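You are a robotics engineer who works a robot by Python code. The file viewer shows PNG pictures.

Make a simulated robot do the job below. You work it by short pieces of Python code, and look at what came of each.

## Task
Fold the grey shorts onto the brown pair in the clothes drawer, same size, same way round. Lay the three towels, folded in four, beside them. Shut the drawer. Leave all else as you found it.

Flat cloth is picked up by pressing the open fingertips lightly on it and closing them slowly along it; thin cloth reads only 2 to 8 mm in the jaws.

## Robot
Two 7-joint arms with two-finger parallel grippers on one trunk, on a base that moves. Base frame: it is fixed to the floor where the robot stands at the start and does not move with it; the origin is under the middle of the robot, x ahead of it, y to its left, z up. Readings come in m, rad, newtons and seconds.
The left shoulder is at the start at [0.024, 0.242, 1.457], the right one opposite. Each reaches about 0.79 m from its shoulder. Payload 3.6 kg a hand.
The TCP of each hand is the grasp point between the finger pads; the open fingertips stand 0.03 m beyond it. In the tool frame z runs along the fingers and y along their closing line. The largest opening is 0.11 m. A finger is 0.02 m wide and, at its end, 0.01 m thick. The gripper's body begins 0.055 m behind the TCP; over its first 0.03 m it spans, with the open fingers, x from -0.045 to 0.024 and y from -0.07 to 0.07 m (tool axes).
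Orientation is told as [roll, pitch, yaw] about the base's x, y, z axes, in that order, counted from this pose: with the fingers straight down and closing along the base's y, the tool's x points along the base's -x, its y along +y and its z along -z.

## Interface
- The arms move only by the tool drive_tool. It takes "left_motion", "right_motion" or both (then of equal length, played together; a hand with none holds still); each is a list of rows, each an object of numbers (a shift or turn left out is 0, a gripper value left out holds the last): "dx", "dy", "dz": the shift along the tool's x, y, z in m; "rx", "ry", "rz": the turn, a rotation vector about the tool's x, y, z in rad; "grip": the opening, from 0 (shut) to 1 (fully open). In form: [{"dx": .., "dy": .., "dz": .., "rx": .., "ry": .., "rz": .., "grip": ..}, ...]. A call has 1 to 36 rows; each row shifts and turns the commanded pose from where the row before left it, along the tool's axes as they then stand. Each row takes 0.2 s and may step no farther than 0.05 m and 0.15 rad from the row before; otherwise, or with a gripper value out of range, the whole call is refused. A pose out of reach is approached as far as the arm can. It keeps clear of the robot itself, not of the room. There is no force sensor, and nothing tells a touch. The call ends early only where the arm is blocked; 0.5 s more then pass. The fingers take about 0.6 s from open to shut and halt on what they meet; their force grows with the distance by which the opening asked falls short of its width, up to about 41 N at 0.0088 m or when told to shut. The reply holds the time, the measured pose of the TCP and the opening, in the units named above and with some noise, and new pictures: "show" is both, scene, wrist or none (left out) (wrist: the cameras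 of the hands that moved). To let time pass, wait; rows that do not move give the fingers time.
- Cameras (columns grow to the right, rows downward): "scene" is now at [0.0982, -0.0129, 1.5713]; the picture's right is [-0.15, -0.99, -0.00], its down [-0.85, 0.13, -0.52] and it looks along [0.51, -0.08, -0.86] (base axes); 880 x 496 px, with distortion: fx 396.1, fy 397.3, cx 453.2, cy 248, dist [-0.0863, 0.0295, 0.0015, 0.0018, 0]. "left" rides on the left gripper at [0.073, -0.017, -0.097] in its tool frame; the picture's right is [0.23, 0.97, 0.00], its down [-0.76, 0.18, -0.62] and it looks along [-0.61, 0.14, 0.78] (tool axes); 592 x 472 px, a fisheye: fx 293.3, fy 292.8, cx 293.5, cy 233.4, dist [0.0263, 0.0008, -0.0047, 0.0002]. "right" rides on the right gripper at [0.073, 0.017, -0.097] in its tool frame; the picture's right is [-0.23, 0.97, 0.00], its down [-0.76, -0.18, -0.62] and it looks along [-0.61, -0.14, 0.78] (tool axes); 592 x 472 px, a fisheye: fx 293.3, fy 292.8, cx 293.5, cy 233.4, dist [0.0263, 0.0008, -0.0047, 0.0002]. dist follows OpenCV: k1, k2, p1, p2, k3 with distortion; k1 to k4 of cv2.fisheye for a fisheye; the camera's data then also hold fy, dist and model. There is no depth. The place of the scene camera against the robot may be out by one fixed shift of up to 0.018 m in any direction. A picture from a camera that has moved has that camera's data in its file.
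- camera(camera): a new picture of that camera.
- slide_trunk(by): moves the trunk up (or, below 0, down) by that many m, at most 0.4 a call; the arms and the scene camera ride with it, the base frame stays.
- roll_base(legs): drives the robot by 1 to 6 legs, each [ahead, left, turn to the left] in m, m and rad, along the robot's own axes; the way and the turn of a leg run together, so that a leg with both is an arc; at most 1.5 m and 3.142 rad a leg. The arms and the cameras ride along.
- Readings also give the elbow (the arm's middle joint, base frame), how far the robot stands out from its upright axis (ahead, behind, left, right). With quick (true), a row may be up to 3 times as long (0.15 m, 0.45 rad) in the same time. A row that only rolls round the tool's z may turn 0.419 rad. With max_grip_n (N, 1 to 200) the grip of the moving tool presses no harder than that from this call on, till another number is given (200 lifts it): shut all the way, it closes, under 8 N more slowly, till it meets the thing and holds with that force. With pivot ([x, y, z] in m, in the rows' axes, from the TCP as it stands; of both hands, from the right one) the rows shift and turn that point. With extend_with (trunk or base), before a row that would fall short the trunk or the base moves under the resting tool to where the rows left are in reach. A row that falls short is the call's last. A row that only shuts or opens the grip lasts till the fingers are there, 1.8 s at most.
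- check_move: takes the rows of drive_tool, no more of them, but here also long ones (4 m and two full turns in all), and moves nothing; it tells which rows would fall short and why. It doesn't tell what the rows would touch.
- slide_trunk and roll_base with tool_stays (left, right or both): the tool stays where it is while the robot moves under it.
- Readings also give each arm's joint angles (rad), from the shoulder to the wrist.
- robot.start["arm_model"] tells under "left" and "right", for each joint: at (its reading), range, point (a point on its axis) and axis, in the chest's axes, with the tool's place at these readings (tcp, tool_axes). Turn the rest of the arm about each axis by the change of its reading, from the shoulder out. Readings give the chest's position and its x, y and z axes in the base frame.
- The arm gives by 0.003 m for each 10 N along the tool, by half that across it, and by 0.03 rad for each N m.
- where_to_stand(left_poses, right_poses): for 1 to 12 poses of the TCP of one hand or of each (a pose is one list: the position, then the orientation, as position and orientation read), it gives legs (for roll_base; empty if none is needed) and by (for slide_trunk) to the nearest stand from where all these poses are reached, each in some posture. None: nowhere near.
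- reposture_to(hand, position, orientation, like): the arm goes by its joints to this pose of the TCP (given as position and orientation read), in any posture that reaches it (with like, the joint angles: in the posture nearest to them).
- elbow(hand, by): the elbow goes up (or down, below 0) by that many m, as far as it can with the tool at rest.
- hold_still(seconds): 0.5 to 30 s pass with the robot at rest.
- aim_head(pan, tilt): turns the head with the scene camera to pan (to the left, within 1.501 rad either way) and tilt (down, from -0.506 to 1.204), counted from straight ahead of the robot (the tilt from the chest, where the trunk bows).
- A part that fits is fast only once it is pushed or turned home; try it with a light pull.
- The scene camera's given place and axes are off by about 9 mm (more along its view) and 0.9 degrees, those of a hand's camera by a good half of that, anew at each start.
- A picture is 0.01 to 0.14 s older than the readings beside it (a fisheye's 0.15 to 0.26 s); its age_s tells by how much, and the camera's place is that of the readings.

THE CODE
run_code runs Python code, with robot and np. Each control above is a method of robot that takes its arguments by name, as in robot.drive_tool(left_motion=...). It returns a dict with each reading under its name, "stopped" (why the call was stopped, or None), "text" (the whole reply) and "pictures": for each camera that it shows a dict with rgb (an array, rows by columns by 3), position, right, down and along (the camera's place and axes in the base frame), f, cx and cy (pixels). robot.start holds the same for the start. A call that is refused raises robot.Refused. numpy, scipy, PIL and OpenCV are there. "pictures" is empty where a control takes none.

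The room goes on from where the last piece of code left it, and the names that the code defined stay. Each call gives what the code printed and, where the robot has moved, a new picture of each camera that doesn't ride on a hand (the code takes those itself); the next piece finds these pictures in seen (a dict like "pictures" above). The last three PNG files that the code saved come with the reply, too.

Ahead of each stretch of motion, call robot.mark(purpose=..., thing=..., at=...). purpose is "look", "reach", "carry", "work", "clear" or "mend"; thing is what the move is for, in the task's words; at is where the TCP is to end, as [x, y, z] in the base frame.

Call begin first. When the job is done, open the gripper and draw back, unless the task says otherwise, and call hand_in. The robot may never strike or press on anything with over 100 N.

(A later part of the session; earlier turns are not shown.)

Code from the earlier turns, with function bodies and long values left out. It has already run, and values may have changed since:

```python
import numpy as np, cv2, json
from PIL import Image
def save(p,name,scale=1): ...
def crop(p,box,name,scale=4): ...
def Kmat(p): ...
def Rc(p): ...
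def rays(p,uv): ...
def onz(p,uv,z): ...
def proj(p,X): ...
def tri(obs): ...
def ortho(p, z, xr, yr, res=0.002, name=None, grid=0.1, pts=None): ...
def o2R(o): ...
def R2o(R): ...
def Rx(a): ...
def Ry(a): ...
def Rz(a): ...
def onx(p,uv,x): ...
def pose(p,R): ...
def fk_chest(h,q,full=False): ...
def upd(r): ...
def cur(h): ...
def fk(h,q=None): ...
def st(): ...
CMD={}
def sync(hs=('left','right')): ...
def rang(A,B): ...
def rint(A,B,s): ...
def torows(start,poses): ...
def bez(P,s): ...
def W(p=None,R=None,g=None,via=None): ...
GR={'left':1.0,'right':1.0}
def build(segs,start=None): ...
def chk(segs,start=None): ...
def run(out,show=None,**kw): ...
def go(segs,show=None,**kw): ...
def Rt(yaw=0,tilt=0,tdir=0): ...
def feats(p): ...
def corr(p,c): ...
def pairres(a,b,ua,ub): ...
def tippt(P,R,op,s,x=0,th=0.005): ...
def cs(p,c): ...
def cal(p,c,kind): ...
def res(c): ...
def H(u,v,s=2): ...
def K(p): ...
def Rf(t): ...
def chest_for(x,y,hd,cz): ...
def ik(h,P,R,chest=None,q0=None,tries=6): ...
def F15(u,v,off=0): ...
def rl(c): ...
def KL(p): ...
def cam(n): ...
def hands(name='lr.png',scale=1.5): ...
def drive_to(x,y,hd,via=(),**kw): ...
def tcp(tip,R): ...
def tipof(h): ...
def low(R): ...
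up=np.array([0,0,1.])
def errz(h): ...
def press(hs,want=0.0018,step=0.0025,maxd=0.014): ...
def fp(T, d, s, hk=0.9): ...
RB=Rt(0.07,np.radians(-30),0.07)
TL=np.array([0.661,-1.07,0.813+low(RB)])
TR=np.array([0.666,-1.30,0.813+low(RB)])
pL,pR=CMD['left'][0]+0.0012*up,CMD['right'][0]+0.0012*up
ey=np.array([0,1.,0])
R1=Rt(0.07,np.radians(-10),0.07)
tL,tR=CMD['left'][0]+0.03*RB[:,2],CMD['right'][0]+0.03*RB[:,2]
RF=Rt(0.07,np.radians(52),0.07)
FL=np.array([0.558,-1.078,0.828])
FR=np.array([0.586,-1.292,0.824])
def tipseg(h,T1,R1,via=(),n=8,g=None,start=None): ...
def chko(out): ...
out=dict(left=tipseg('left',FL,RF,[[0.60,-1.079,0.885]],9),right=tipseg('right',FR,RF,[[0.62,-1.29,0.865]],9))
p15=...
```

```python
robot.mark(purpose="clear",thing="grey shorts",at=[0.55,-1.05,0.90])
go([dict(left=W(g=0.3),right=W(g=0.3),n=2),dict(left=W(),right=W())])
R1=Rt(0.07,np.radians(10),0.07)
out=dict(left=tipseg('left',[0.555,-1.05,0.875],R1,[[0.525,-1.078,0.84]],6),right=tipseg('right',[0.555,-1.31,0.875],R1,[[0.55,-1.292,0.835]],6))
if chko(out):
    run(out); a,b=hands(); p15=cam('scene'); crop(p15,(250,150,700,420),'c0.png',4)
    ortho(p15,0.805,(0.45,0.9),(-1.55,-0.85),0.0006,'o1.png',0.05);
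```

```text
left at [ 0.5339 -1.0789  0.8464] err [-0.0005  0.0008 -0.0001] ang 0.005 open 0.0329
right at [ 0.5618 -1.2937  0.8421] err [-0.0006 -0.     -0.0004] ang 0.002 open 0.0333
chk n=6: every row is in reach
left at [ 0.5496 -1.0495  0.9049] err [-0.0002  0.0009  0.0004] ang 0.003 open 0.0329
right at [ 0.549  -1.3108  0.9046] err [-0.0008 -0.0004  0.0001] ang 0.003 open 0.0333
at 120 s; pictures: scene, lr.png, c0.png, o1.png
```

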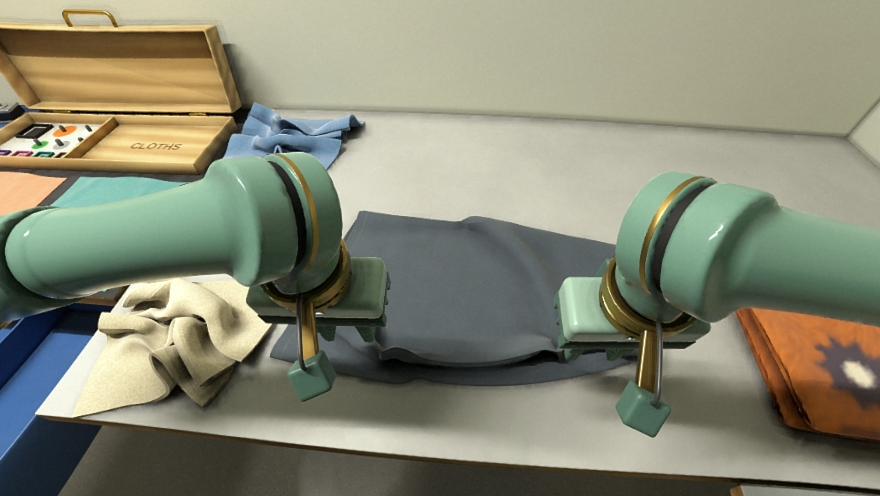

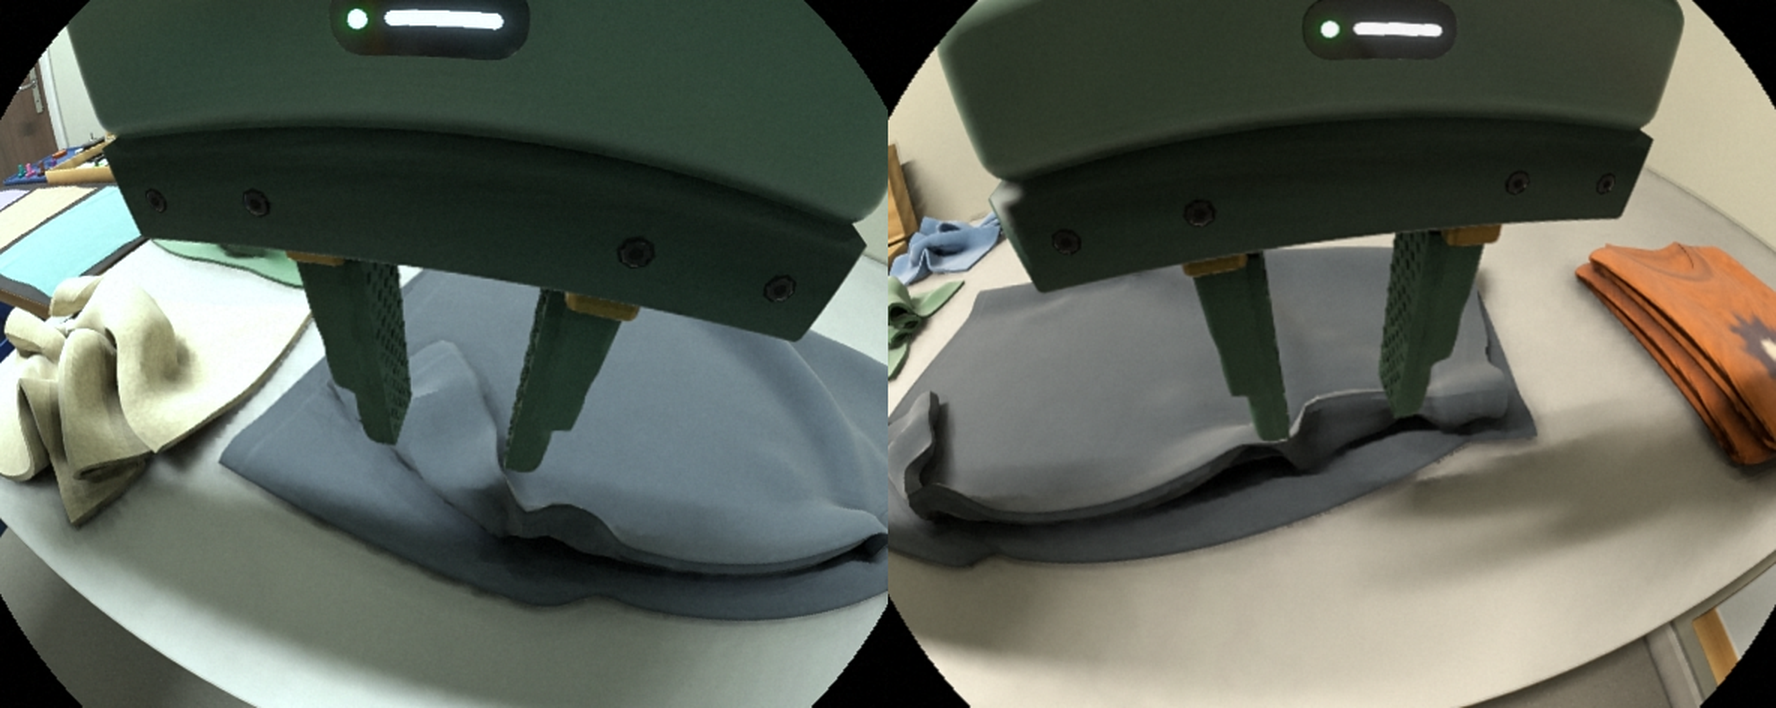

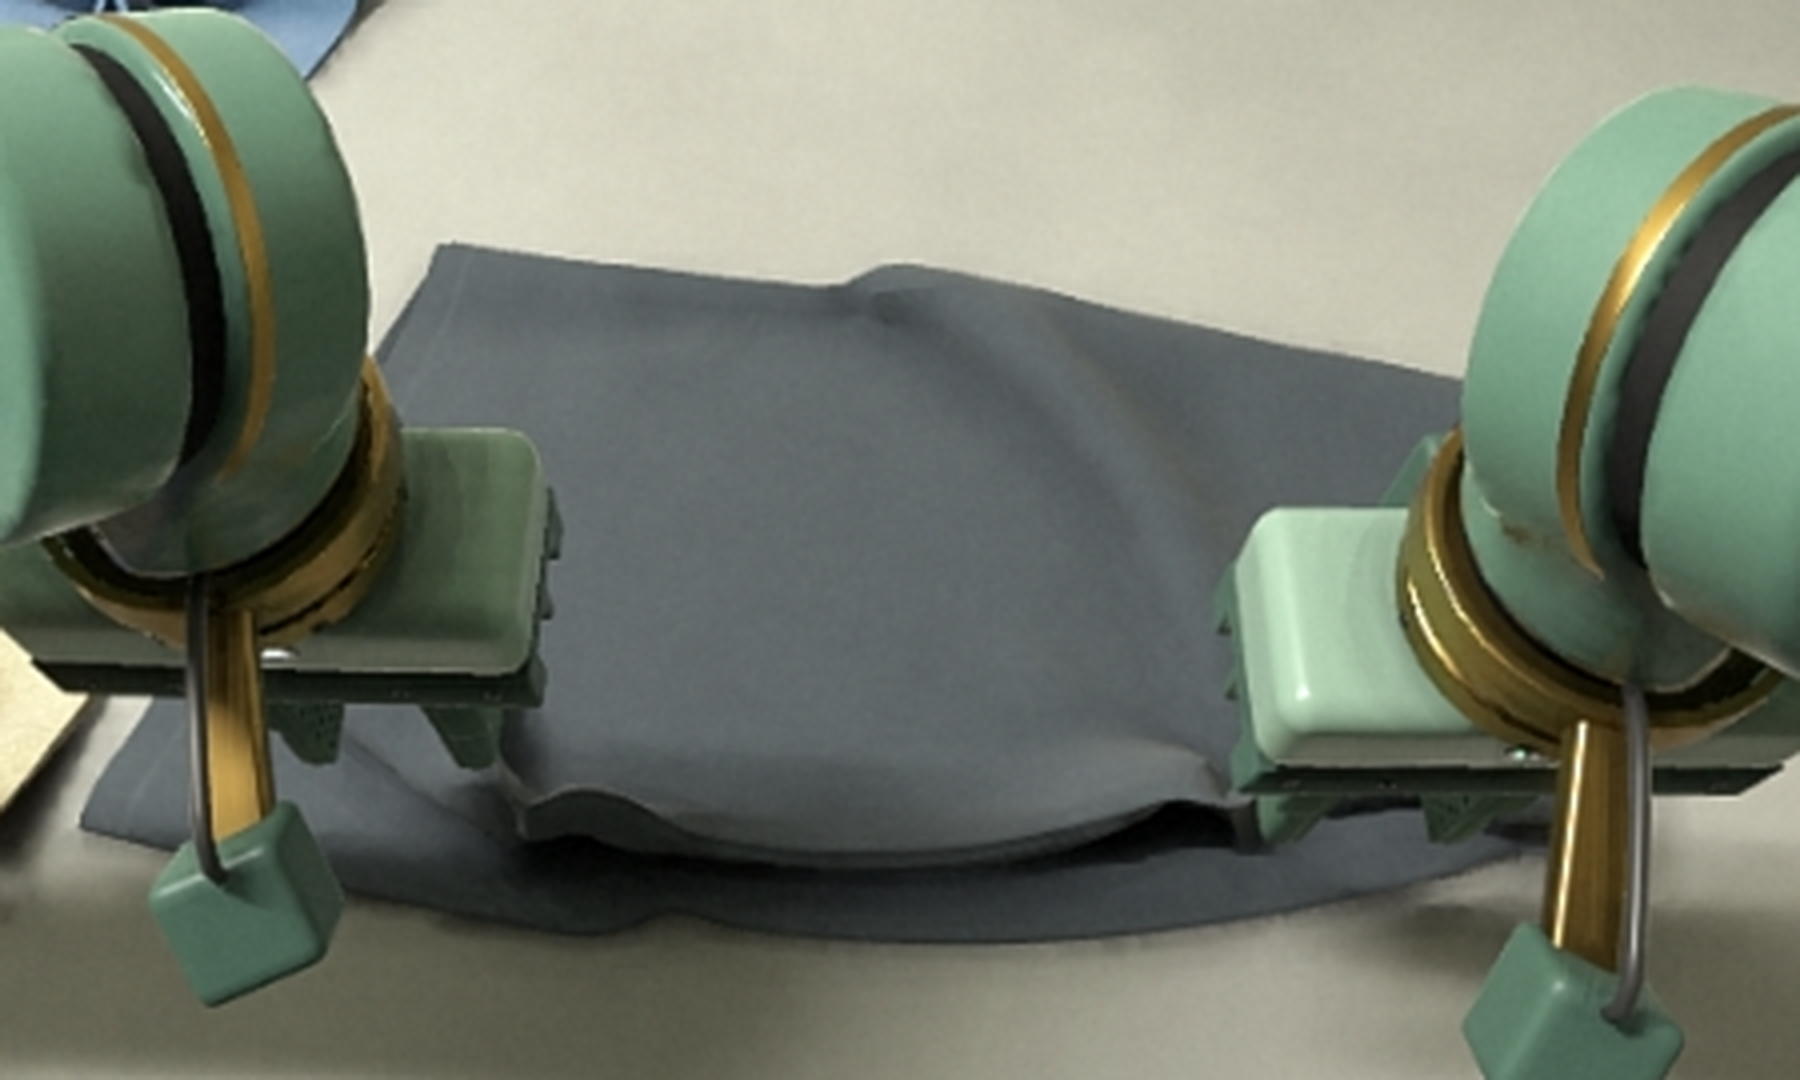

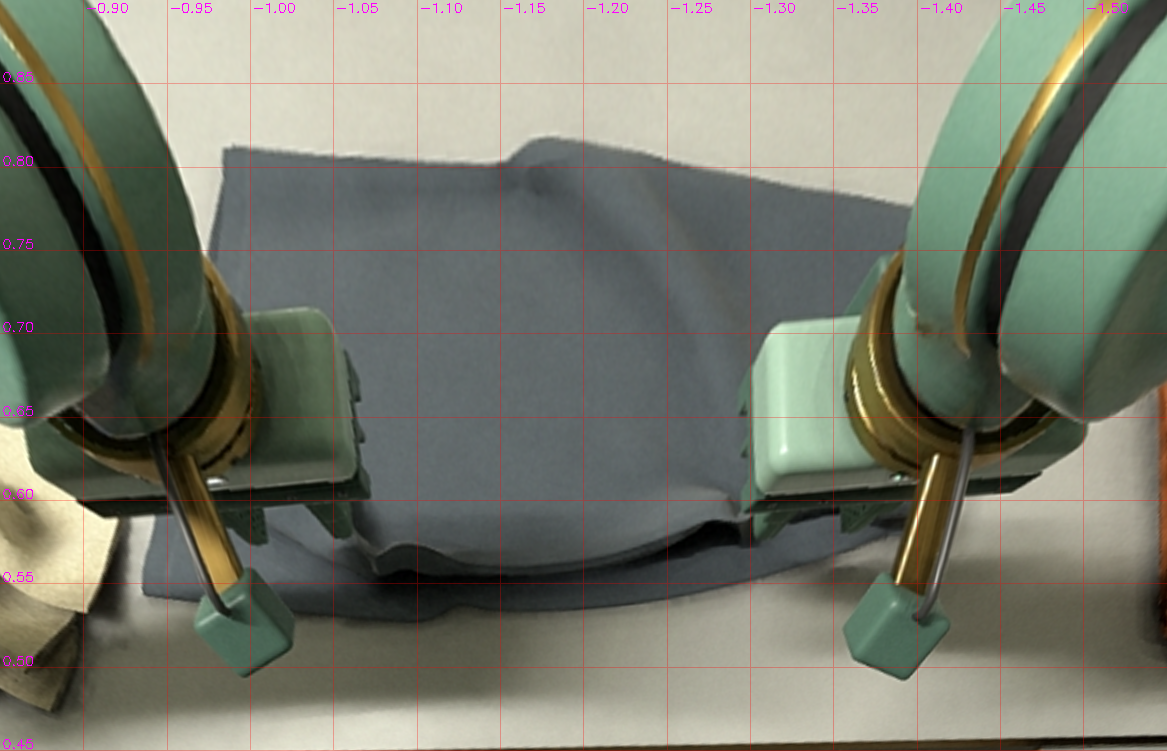

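```python
def hcrop(p,box,name,scale=6):
    im=Image.fromarray(p['rgb'][::-1,::-1]).crop(box); im.resize((im.width*scale,im.height*scale),Image.LANCZOS).save(name)
hcrop(a,(190,200,400,380),'c0.png',6); hcrop(b,(0,220,120,380),'c1.png',7)
def Fh(u,v): return (591-u,471-v)
print('tip',tri([(a,F15(445,341)),(b,F15(933,392,888))]))
print('tip',tri([(a,F15(445,341)),(p15,(250+413/4-.5,150+543/4-.5))]))
print('fold end',tri([(a,F15(505,535)),(p15,(250+522/4-.5,150+840/4-.5))]))
print(onz(p15,[(250+233/4,150+657/4),(250+258/4,150+606/4)],0.808))
```

```text
tip (array([ 0.6568, -1.0198,  0.8182]), [array([ 0.1, -0.6]), array([0.1, 0.5])])
tip (array([ 0.6436, -1.0232,  0.8302]), [array([0.3, 0.2]), array([0.2, 0.1])])
fold end (array([ 0.5518, -1.0775,  0.8131]), [array([ 0.1, -0.7]), array([-0. , -0.4])])
[[ 0.6065 -0.9669  0.808 ]
 [ 0.627  -0.9688  0.808 ]]
at 120 s; pictures: c0.png, c1.png
```

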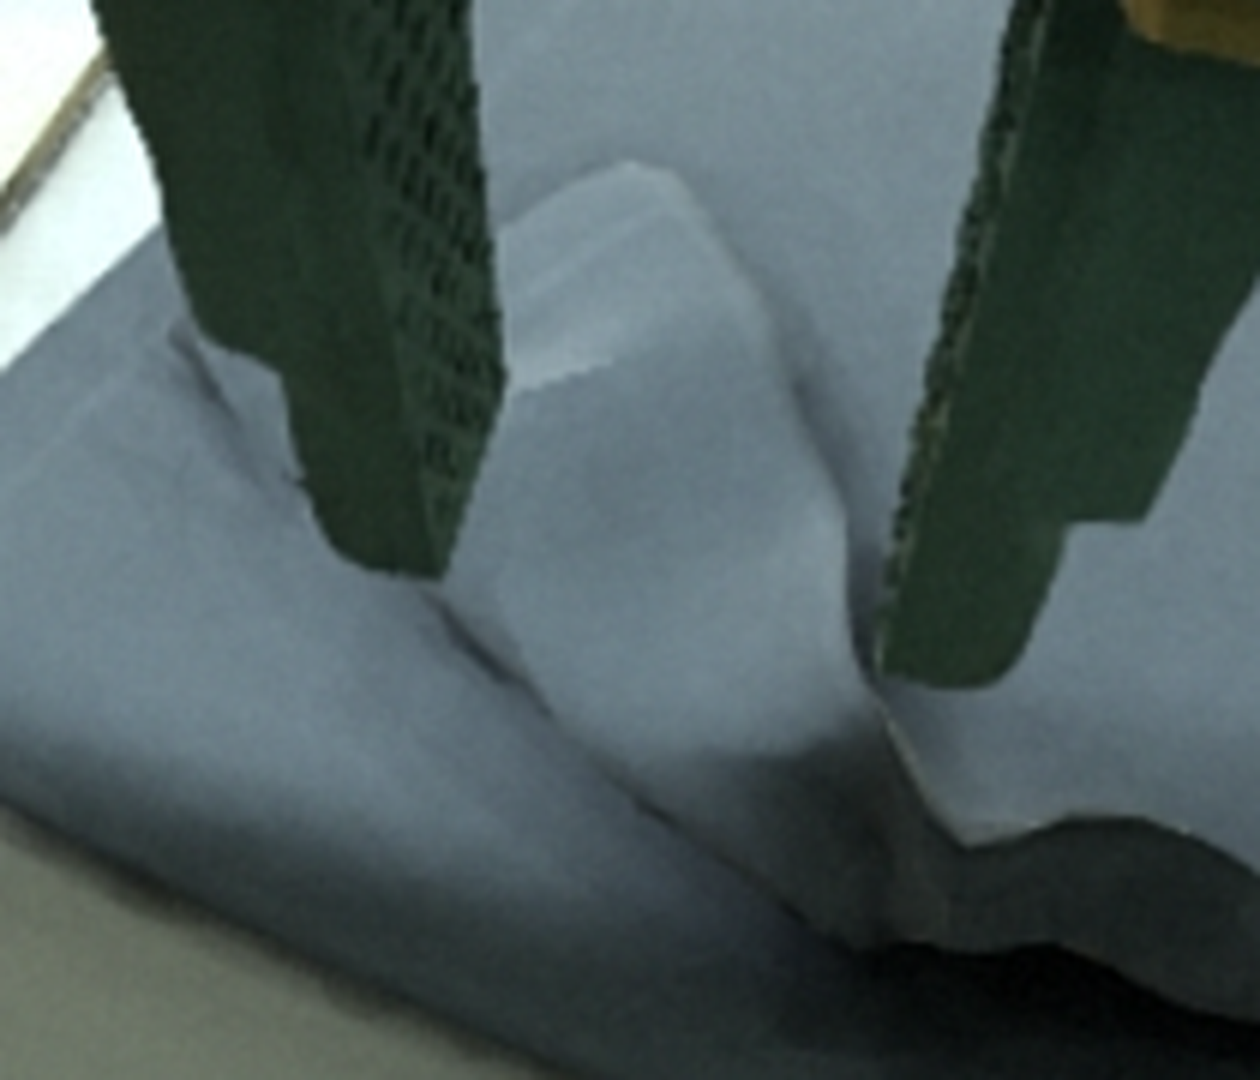

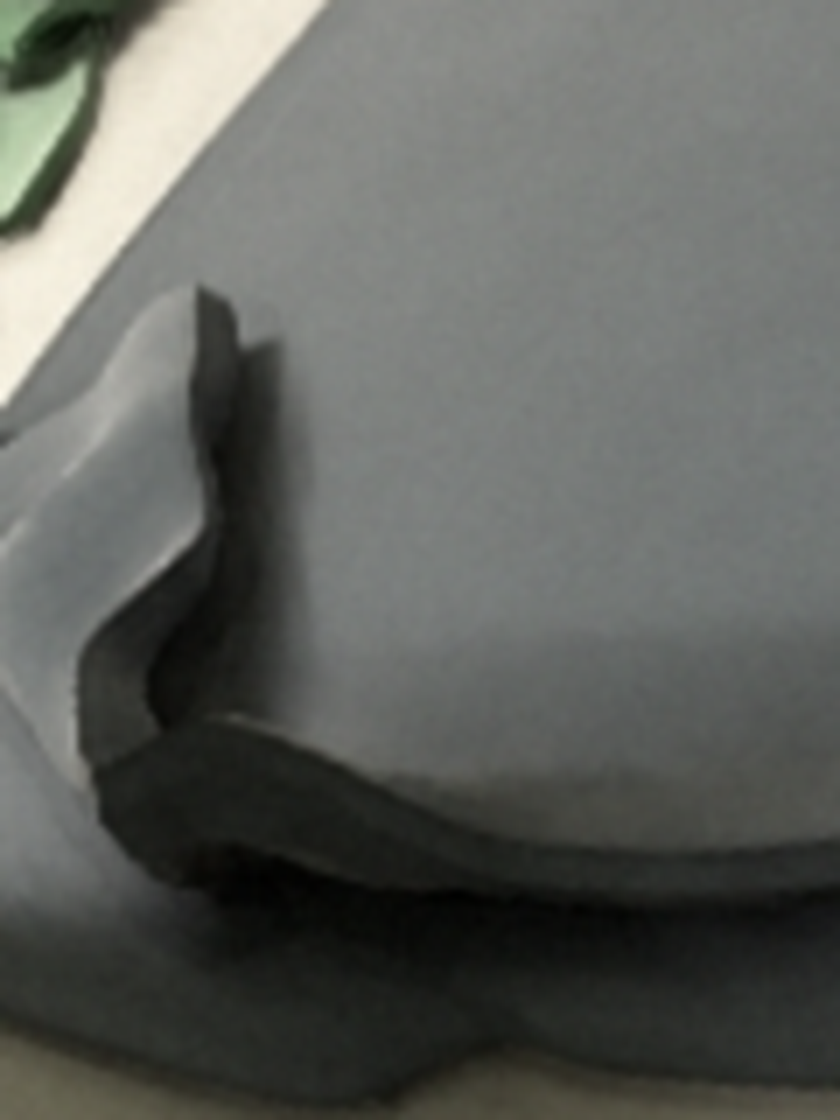

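```python
robot.mark(purpose="mend",thing="grey shorts, dog-eared hem corner",at=[0.53,-0.955,0.845])
def lowc(R,op=0.0): return 0.01*abs(R[2,0])+(op/2+0.01)*abs(R[2,1])
td=np.radians(145)
Ra=Rt(td-np.pi,np.radians(20),td); Rb=Rt(td-np.pi,np.radians(0),td)
A=np.array([0.672,-1.068,0.8115+lowc(Ra)]); B=np.array([0.535,-0.96,0.8105])
o1=tipseg('left',A,Ra,[[0.68,-1.075,0.90]],7,g=0.0)
o2=tipseg('left',B,Rb,[[0.60,-1.02,0.8125]],10,start=o1[-1][:2])
out=dict(left=o1+o2)
if chko(out):
    run(out); a,b=hands(); p15=cam('scene'); crop(p15,(250,150,700,420),'c0.png',4)
```

```text
chk n=17: every row is in reach
left at [ 0.5353 -0.9594  0.8406] err [0.0003 0.0006 0.0001] ang 0.002 open 0.0
at 124 s; pictures: scene, lr.png, c0.png
```

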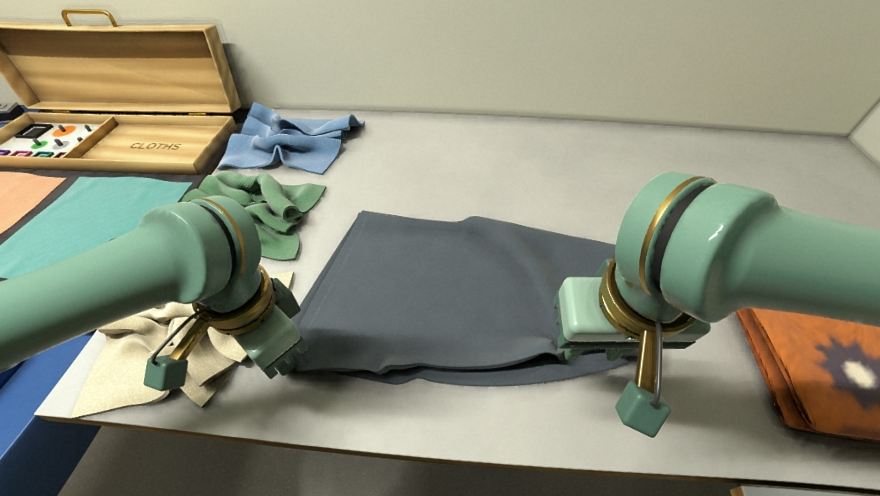

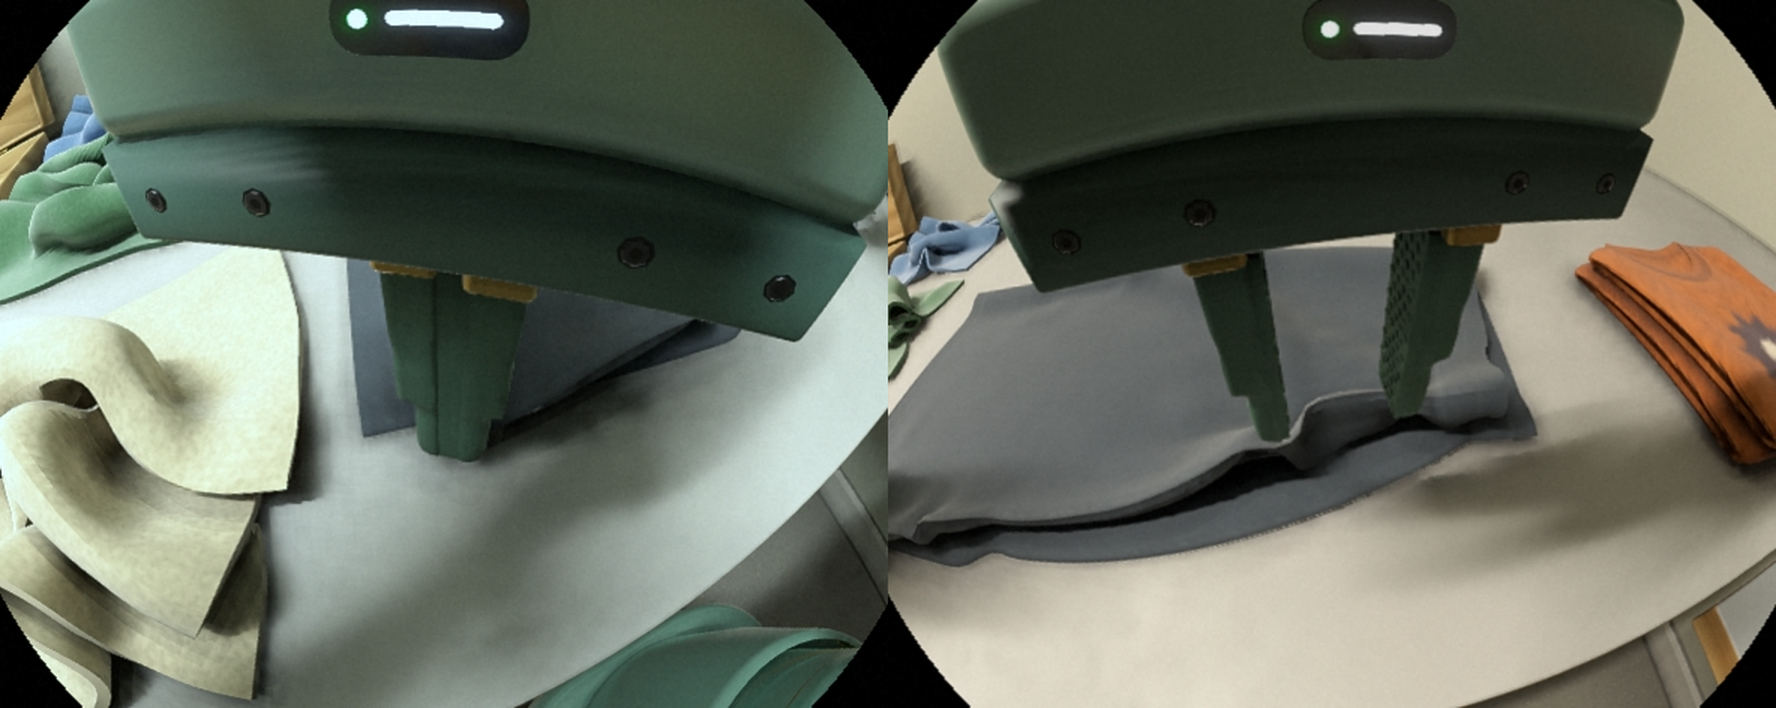

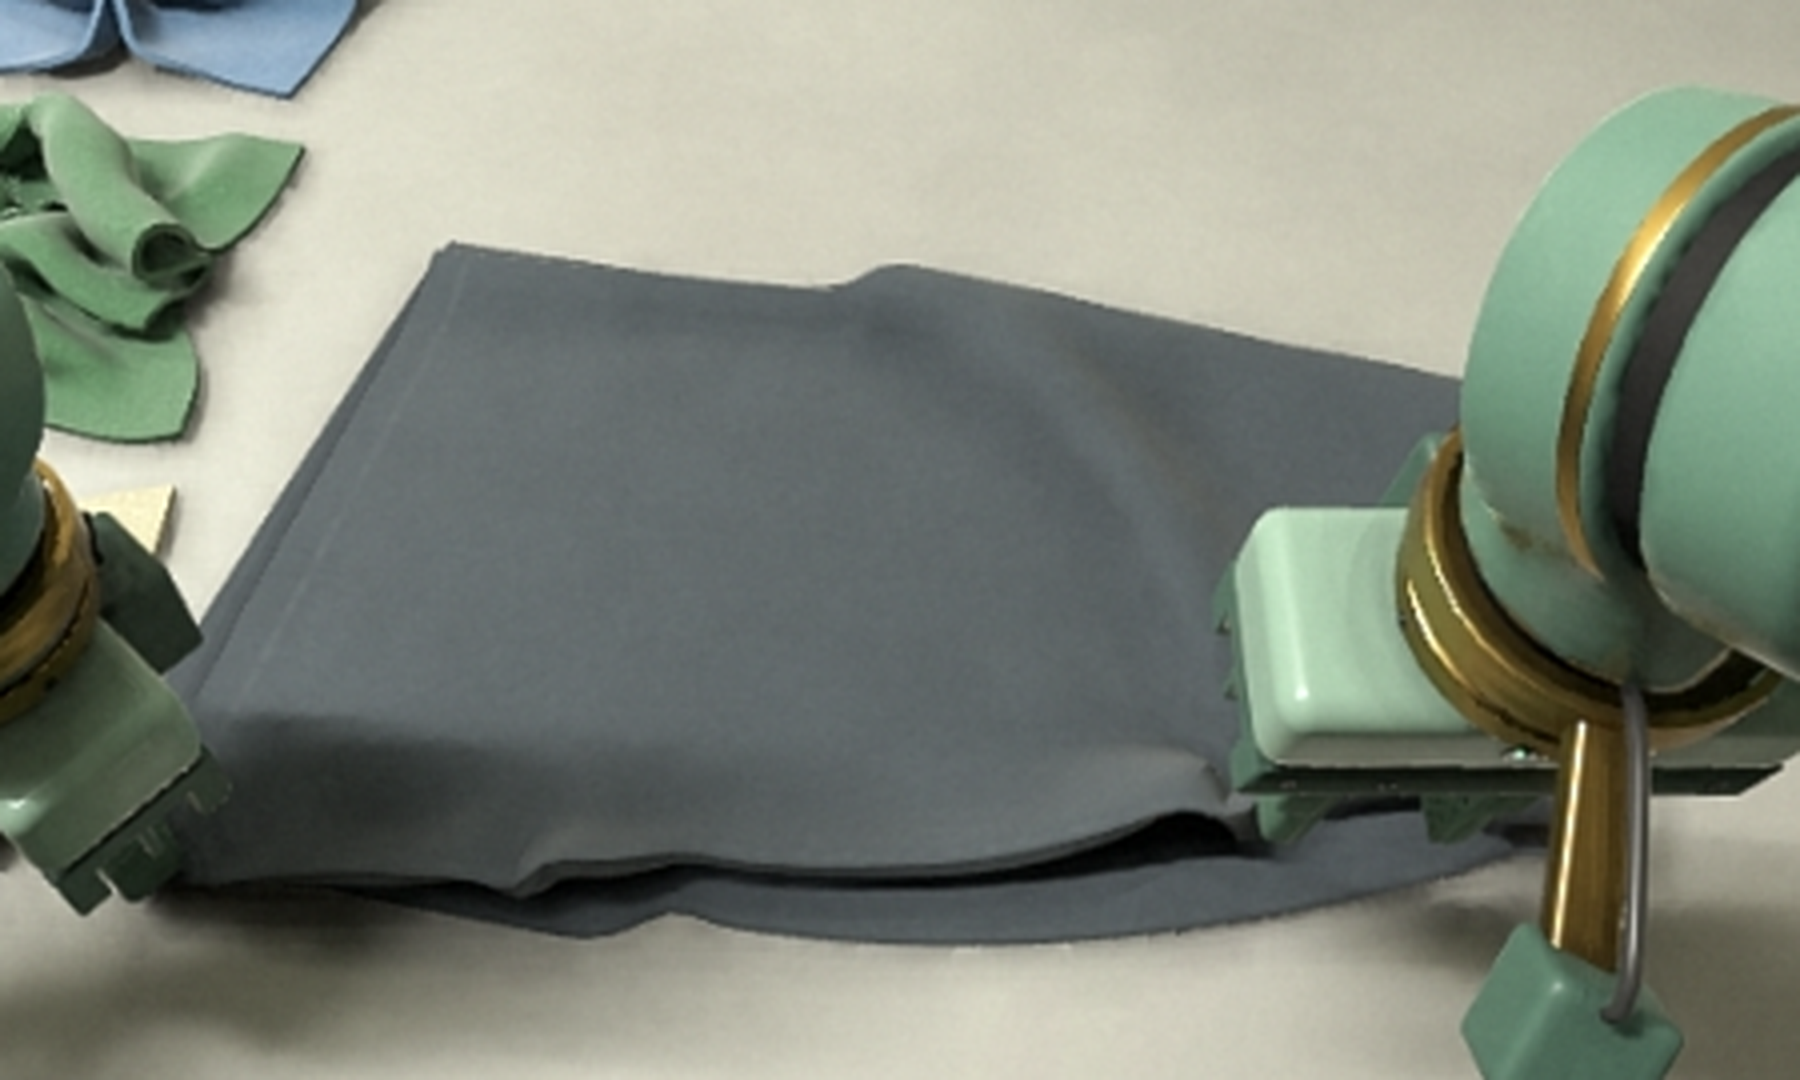

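```python
robot.mark(purpose="reach",thing="grey shorts, both ends of the cross fold",at=[0.785,-1.187,0.84])
RLp=Rt(-0.17,np.radians(15),-0.17); TLp=np.array([0.792,-1.187,0.806+low(RLp)])
hd=-0.13; dirn=np.array([np.cos(hd),np.sin(hd),0])
def Redge(t): return Rt(hd-np.pi/2,np.radians(t),hd)
Fpad=np.array([0.576,-1.146,0]); op0=0.054
def edge_tip(op,t,zt):
    T=Fpad-dirn*op/2; T[2]=zt+(op/2+0.01)*np.sin(np.radians(t)); return T
TRp=edge_tip(op0,6,0.798)
out=dict(left=tipseg('left',TLp+0.03*up,RLp,[[0.55,-0.96,0.90],[0.79,-1.05,0.91]],14,g=0.42),right=tipseg('right',TRp+0.03*up,Redge(6),[[0.53,-1.2,0.89]],14,g=op0/0.11))
o2={h:out[h]+[(out[h][-1][0]-0.03*up,out[h][-1][1],None)] for h in out}
chko(o2)
```

```text
chk n=15: right hand would fall short: row 12, 13, 14, 15 (row 12: joint 2, 7 at its end (1 is at the shoulder); short by 0.01 m and 0.105 rad; another posture of the arm reaches the last pose; with extend_with the robot looks for a place from which the rows are in reach)
at 124 s; pictures: scene
```

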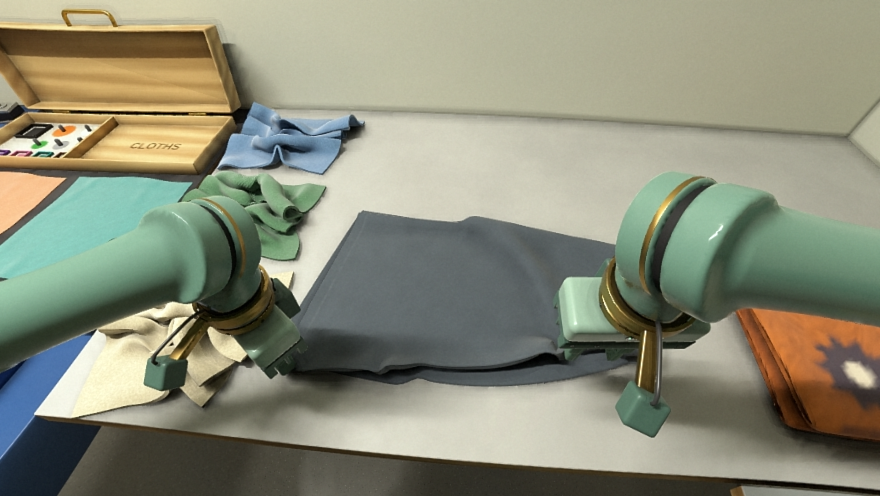

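```python
RLp=Rt(-0.17-np.pi,np.radians(15),-0.17)
def Redge(t): return Rt(hd+np.pi/2,np.radians(t),hd)
out=dict(left=tipseg('left',TLp+0.03*up,RLp,[[0.55,-0.96,0.92],[0.79,-1.05,0.91]],20,g=0.42),right=tipseg('right',TRp+0.03*up,Redge(6),[[0.53,-1.2,0.89]],20,g=op0/0.11))
o2={h:out[h]+[(out[h][-1][0]-0.03*up,out[h][-1][1],None)] for h in out}
ok=chko(o2)
# later: lift and quarter turn
def pairpose(mid,half,ang,tl=0,tr=0):
    d=np.array([np.cos(ang),np.sin(ang),0]); mid=np.array(mid,float)
    Rl=Rt(ang-np.pi,tl,ang); Rr=Rt(ang+np.pi/2,tr,ang)
    return (tcp(mid+half*d,Rl),Rl,None),(tcp(mid-half*d,Rr),Rr,None)
o3={h:[out[h][6],out[h][13],o2[h][-1]] for h in out}
for mid,ang in (([0.68,-1.165,0.95],0.1),([0.66,-1.17,1.07],0.6),([0.63,-1.18,1.08],1.1),([0.62,-1.18,1.08],1.57)):
    l,r_=pairpose(mid,0.11,ang,np.radians(-8),np.radians(12)); o3['left'].append(l); o3['right'].append(r_)
chko(o3)
```

```text
chk n=21: every row is in reach
chk n=7: left hand would fall short: row 4 (row 4: the arm is stretched; short by 0.016 m and 0.052 rad; another posture of the arm reaches the last pose; with extend_with the robot looks for a place from which the rows are in reach)
at 124 s; pictures: scene
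```

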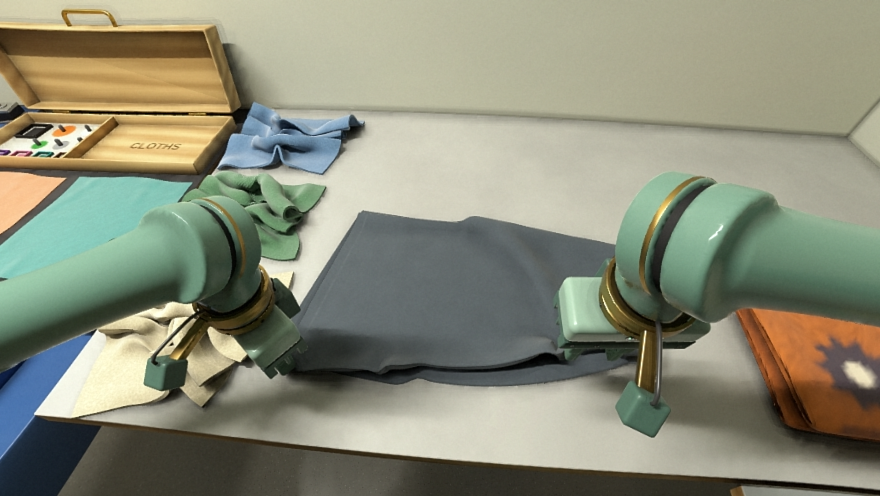

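```python
run(out); a,b=hands(); st(); p16=cam('scene')
ortho(a,0.808,(0.65,0.9),(-1.35,-1.0),0.0005,'o1.png',0.05,pts=[TLp]);
ortho(b,0.80,(0.45,0.7),(-1.35,-1.0),0.0005,'o2.png',0.05,pts=[Fpad,Fpad-dirn*op0]);
```

```text
left at [ 0.7845 -1.1848  0.8671] err [ 0.0002  0.0009 -0.0005] ang 0.003 open 0.0462
right at [ 0.5456 -1.1426  0.8611] err [-0.0005 -0.0005 -0.0006] ang 0.003 open 0.0588
left [ 0.7845 -1.1848  0.8671] [-0.003  0.262  2.97 ] open 0.0462 q [ 1.25 -0.03 -0.97  1.02  1.25 -1.87 -1.91] elb [ 0.52 -0.98  1.02]
right [ 0.5456 -1.1426  0.8611] [-0.105  0.002  1.443] open 0.0588 q [ 1.2   0.07 -1.38  1.8   1.8  -2.32  1.  ] elb [ 0.51 -1.42  1.  ]
t 129.3 base [0.159, -1.1862, -0.004] chest [0.2234, -1.1892, 1.1557] [0.9841, -0.0003, -0.1774] out [0.69, 0.3, 0.3, 0.3] trunk [-0.269, 0.494]
at 129 s; pictures: scene, lr.png, o1.png, o2.png
```

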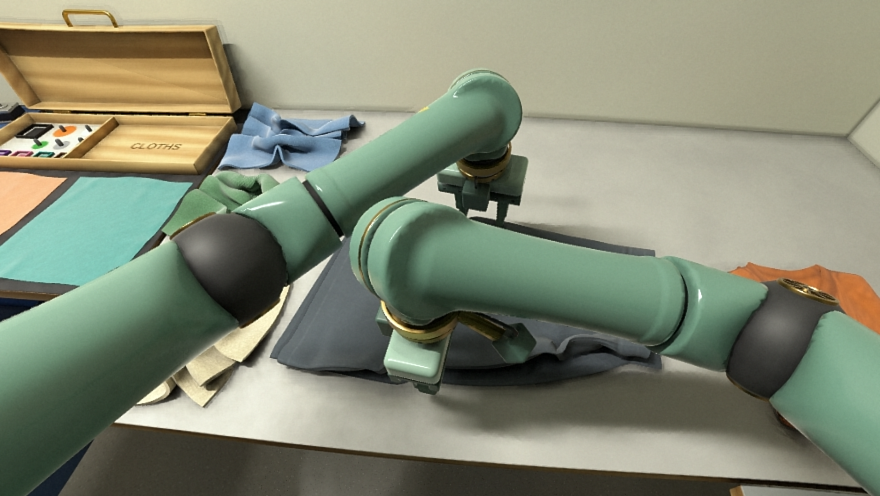

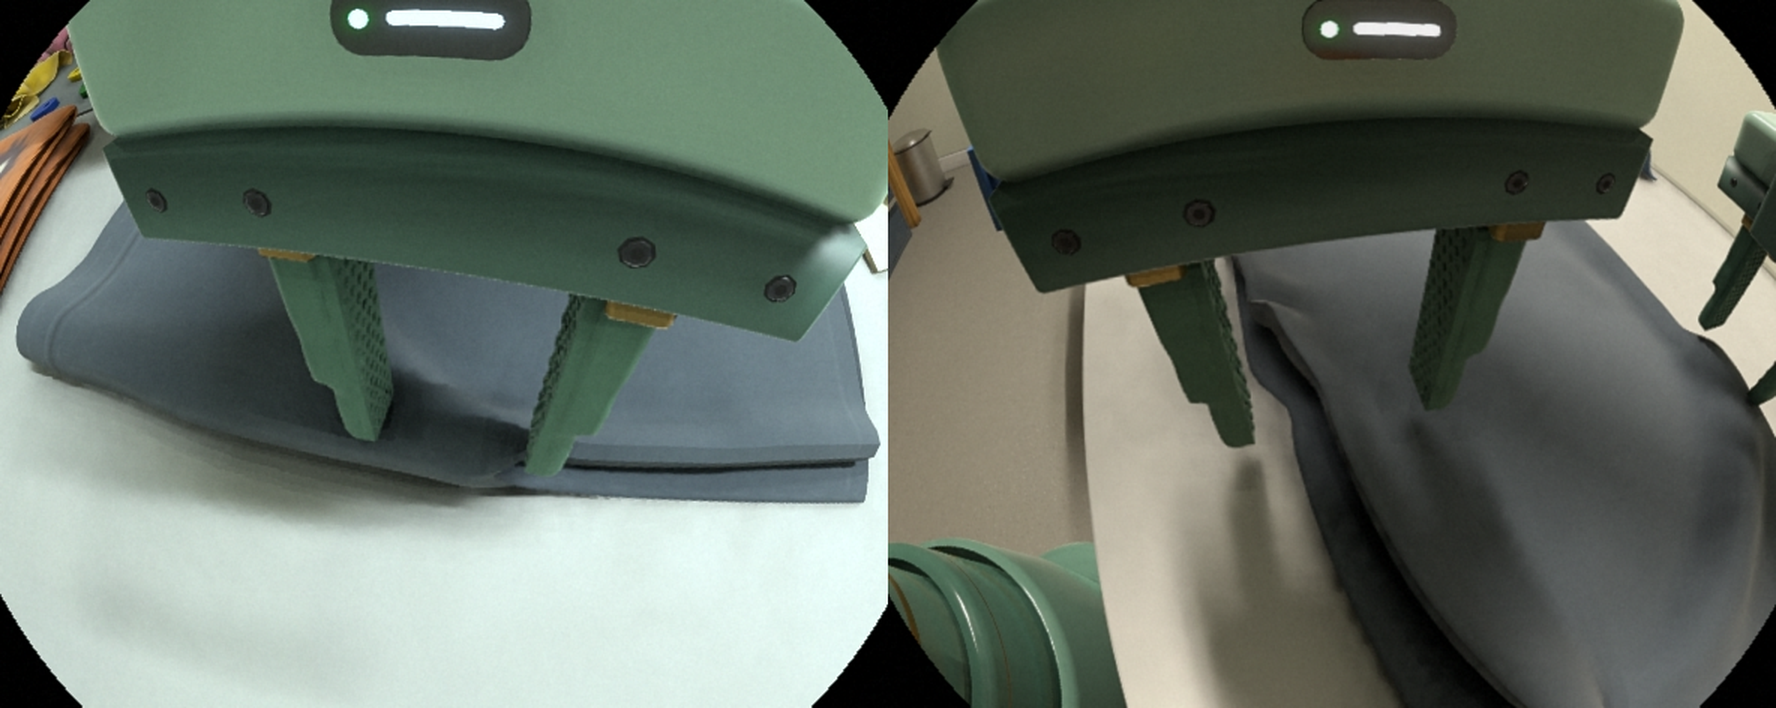

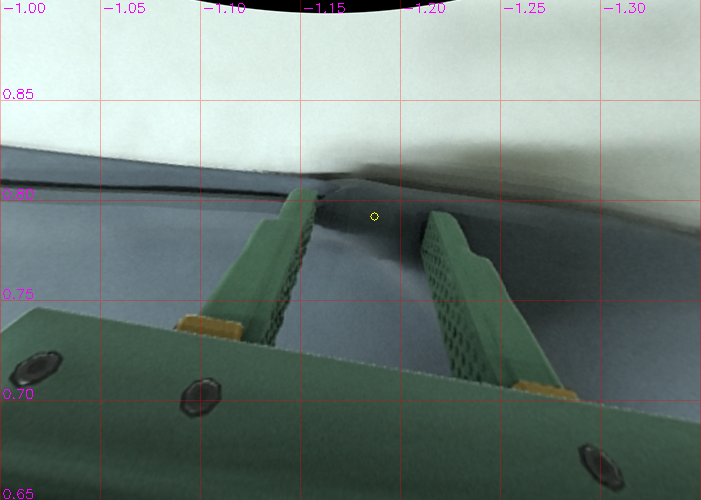

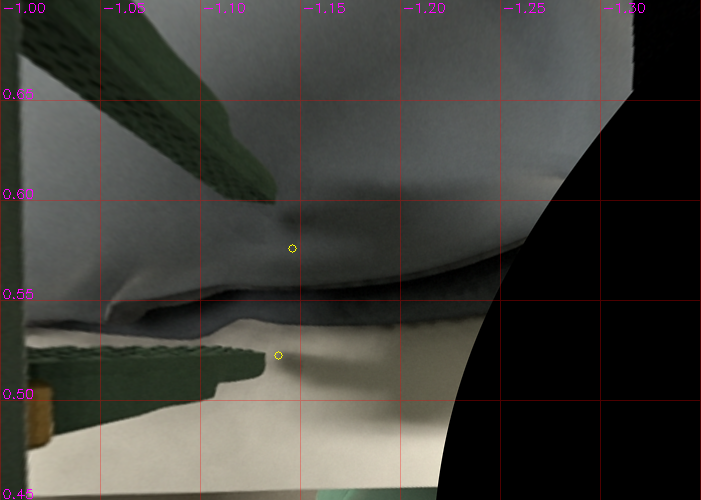

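```python
Fpad=np.array([0.579,-1.146,0]); op0=0.0588
TRp=edge_tip(op0,6,0.798)
go([dict(left=W(tcp(TLp,RLp)),right=W(tcp(TRp,Redge(6))),v=0.012)])
press(['left','right'],want=0.0012,step=0.003)
print('right near finger low',tipof('right')[2]-(op0/2+0.01)*np.sin(np.radians(6)))
a,b=hands()
```

```text
left at [ 0.7833 -1.1857  0.839 ] err [-0.001  -0.      0.0014] ang 0.003 open 0.0462
right at [ 0.5466 -1.1426  0.833 ] err [-0.0001 -0.0008  0.001 ] ang 0.003 open 0.0533
right at [ 0.5467 -1.1426  0.8329] err [-0.     -0.0008  0.0019] ang 0.003 open 0.0533
contact {'left': (np.float64(0.0016), np.float64(0.8076)), 'right': (np.float64(0.0019), np.float64(0.803))}
right near finger low 0.7989406325903873
at 131 s; pictures: scene, lr.png
```

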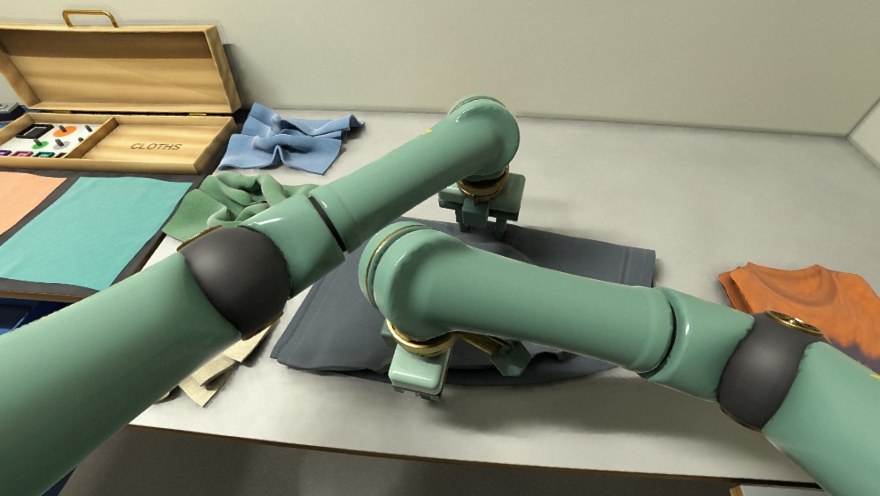

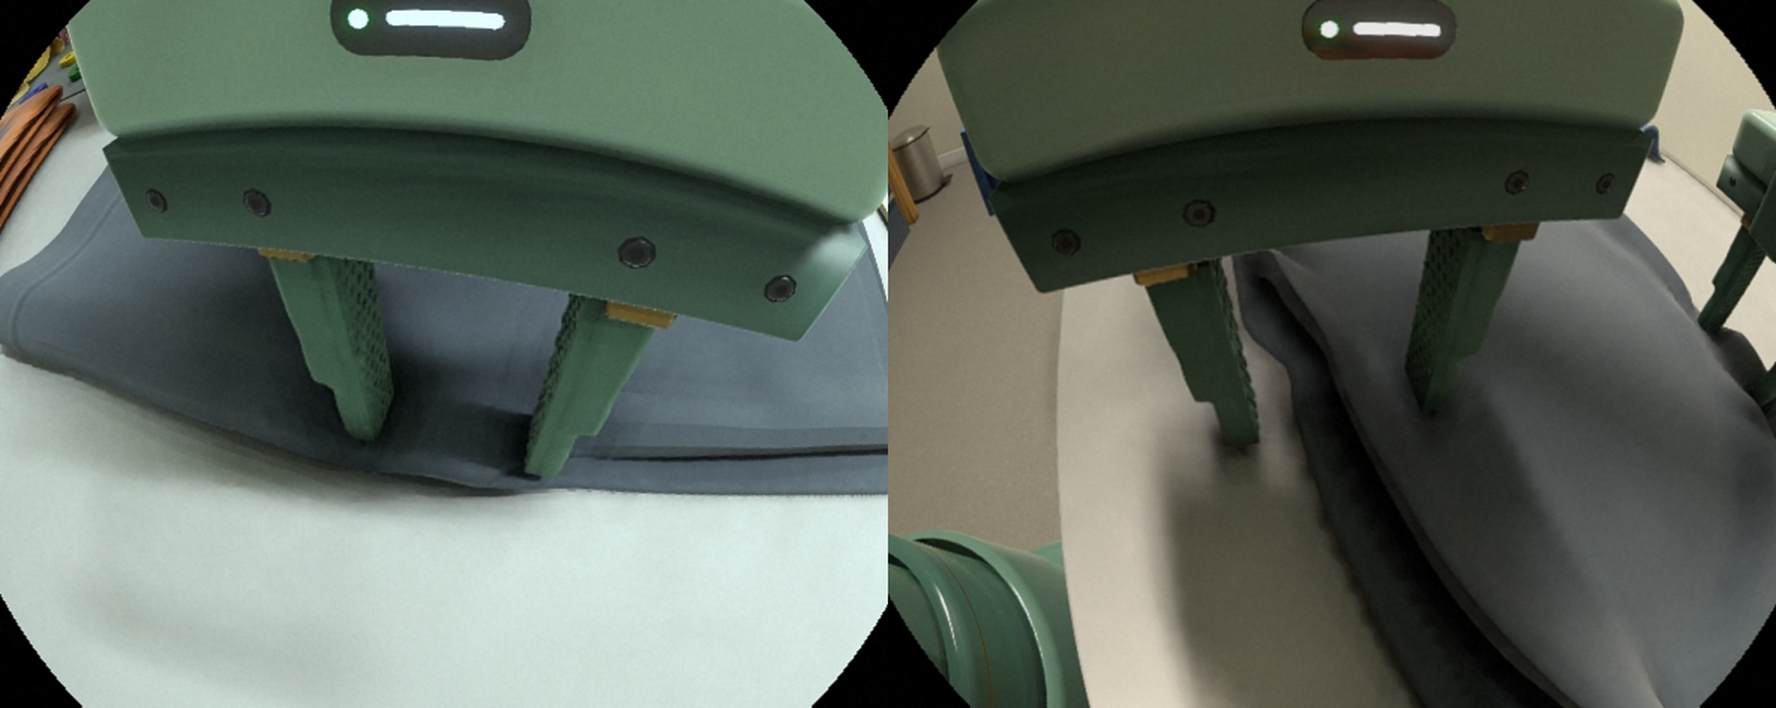

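```python
robot.mark(purpose="work",thing="grey shorts, cross fold",at=[0.62,-1.07,1.11])
Fpad=np.array([0.576,-1.146,0])
oR=[];oL=[]
ops=np.linspace(0.0533,0.008,9)[1:]
for i,op in enumerate(ops):
    t=6+9*((i+1)/len(ops))**1.5
    oR.append((tcp(edge_tip(op,t,0.7978),Redge(t)),Redge(t),op/0.11))
    oL.append((CMD['left'][0]-0.0008*up,CMD['left'][1],0.42*(1-(i+1)/9)))
for k in range(3):
    oR.append((oR[-1][0],oR[-1][1],0.0)); oL.append((oL[-1][0],oL[-1][1],0.0))
run(dict(left=oL,right=oR)); a,b=hands()
```

```text
left at [ 0.783  -1.1854  0.8388] err [-0.0013  0.0003  0.002 ] ang 0.010 open 0.0081
right at [ 0.5631 -1.1443  0.8321] err [-0.0012  0.0002  0.0017] ang 0.009 open 0.0041
at 134 s; pictures: scene, lr.png
```

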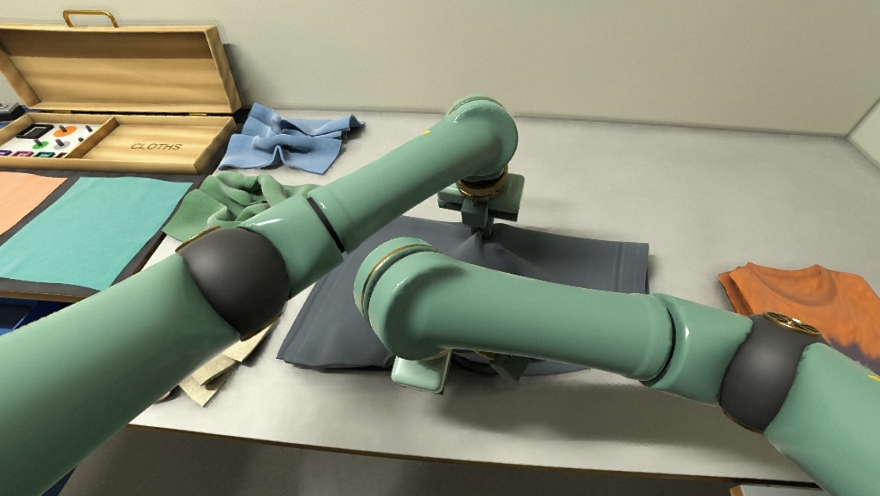

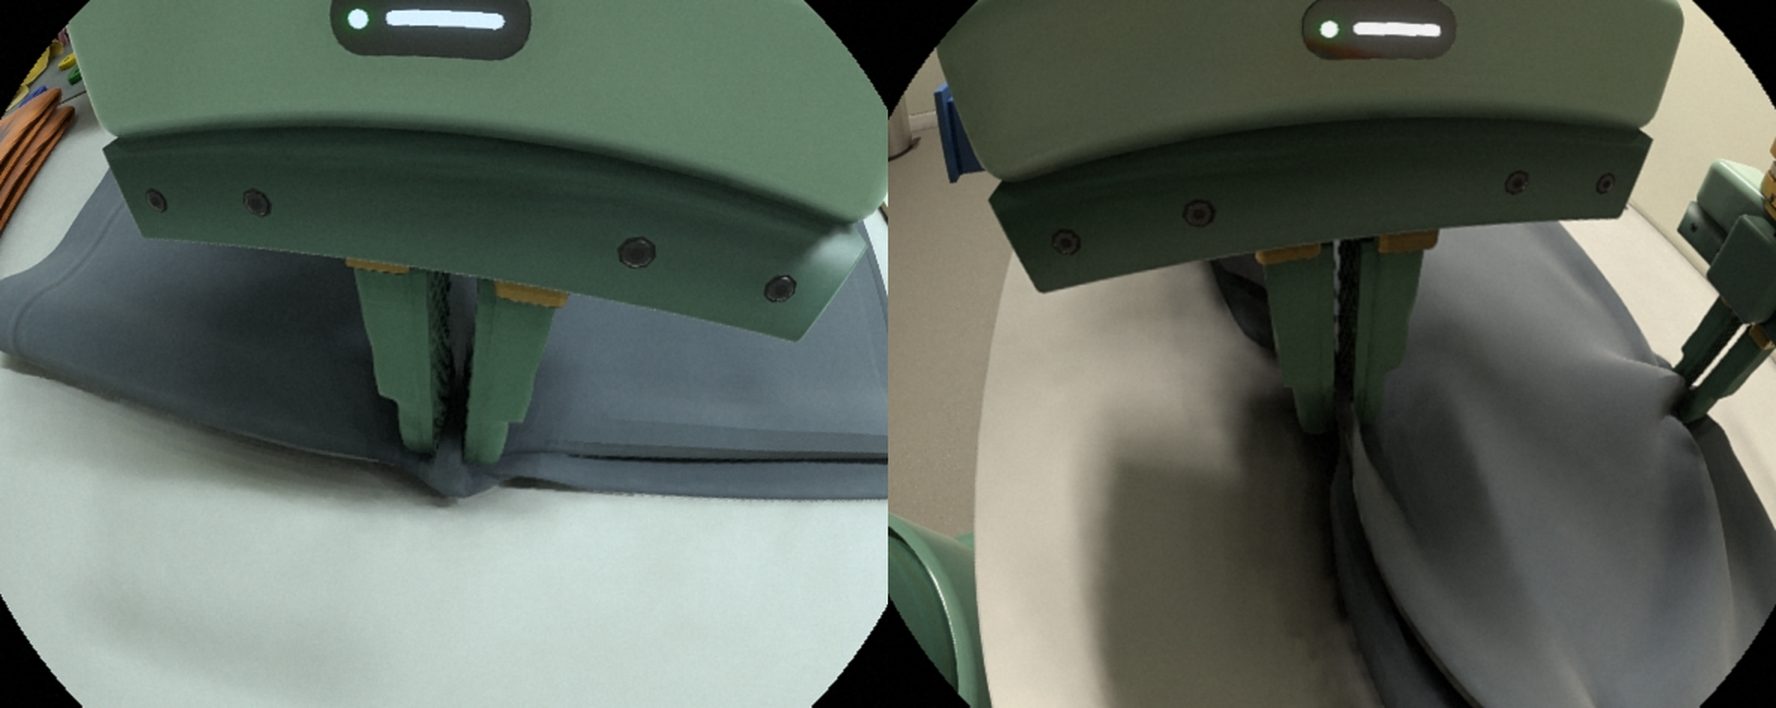

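```python
tL,tR=tipof('left'),tipof('right')
out=dict(left=tipseg('left',tL+[-0.012,0.003,0.07],CMD['left'][1],n=5),right=tipseg('right',tR+[-0.015,0,0.07],CMD['right'][1],n=5))
if chko(out):
    run(out); a,b=hands(); p16=cam('scene'); save(p16,'s.png',2)
```

```text
chk n=5: every row is in reach
left at [ 0.7704 -1.1814  0.9083] err [-0.0008  0.0012 -0.0006] ang 0.007 open 0.0078
right at [ 0.547  -1.1445  0.9017] err [-0.0013 -0.0003 -0.0005] ang 0.005 open 0.0037
at 135 s; pictures: scene, lr.png, s.png
```

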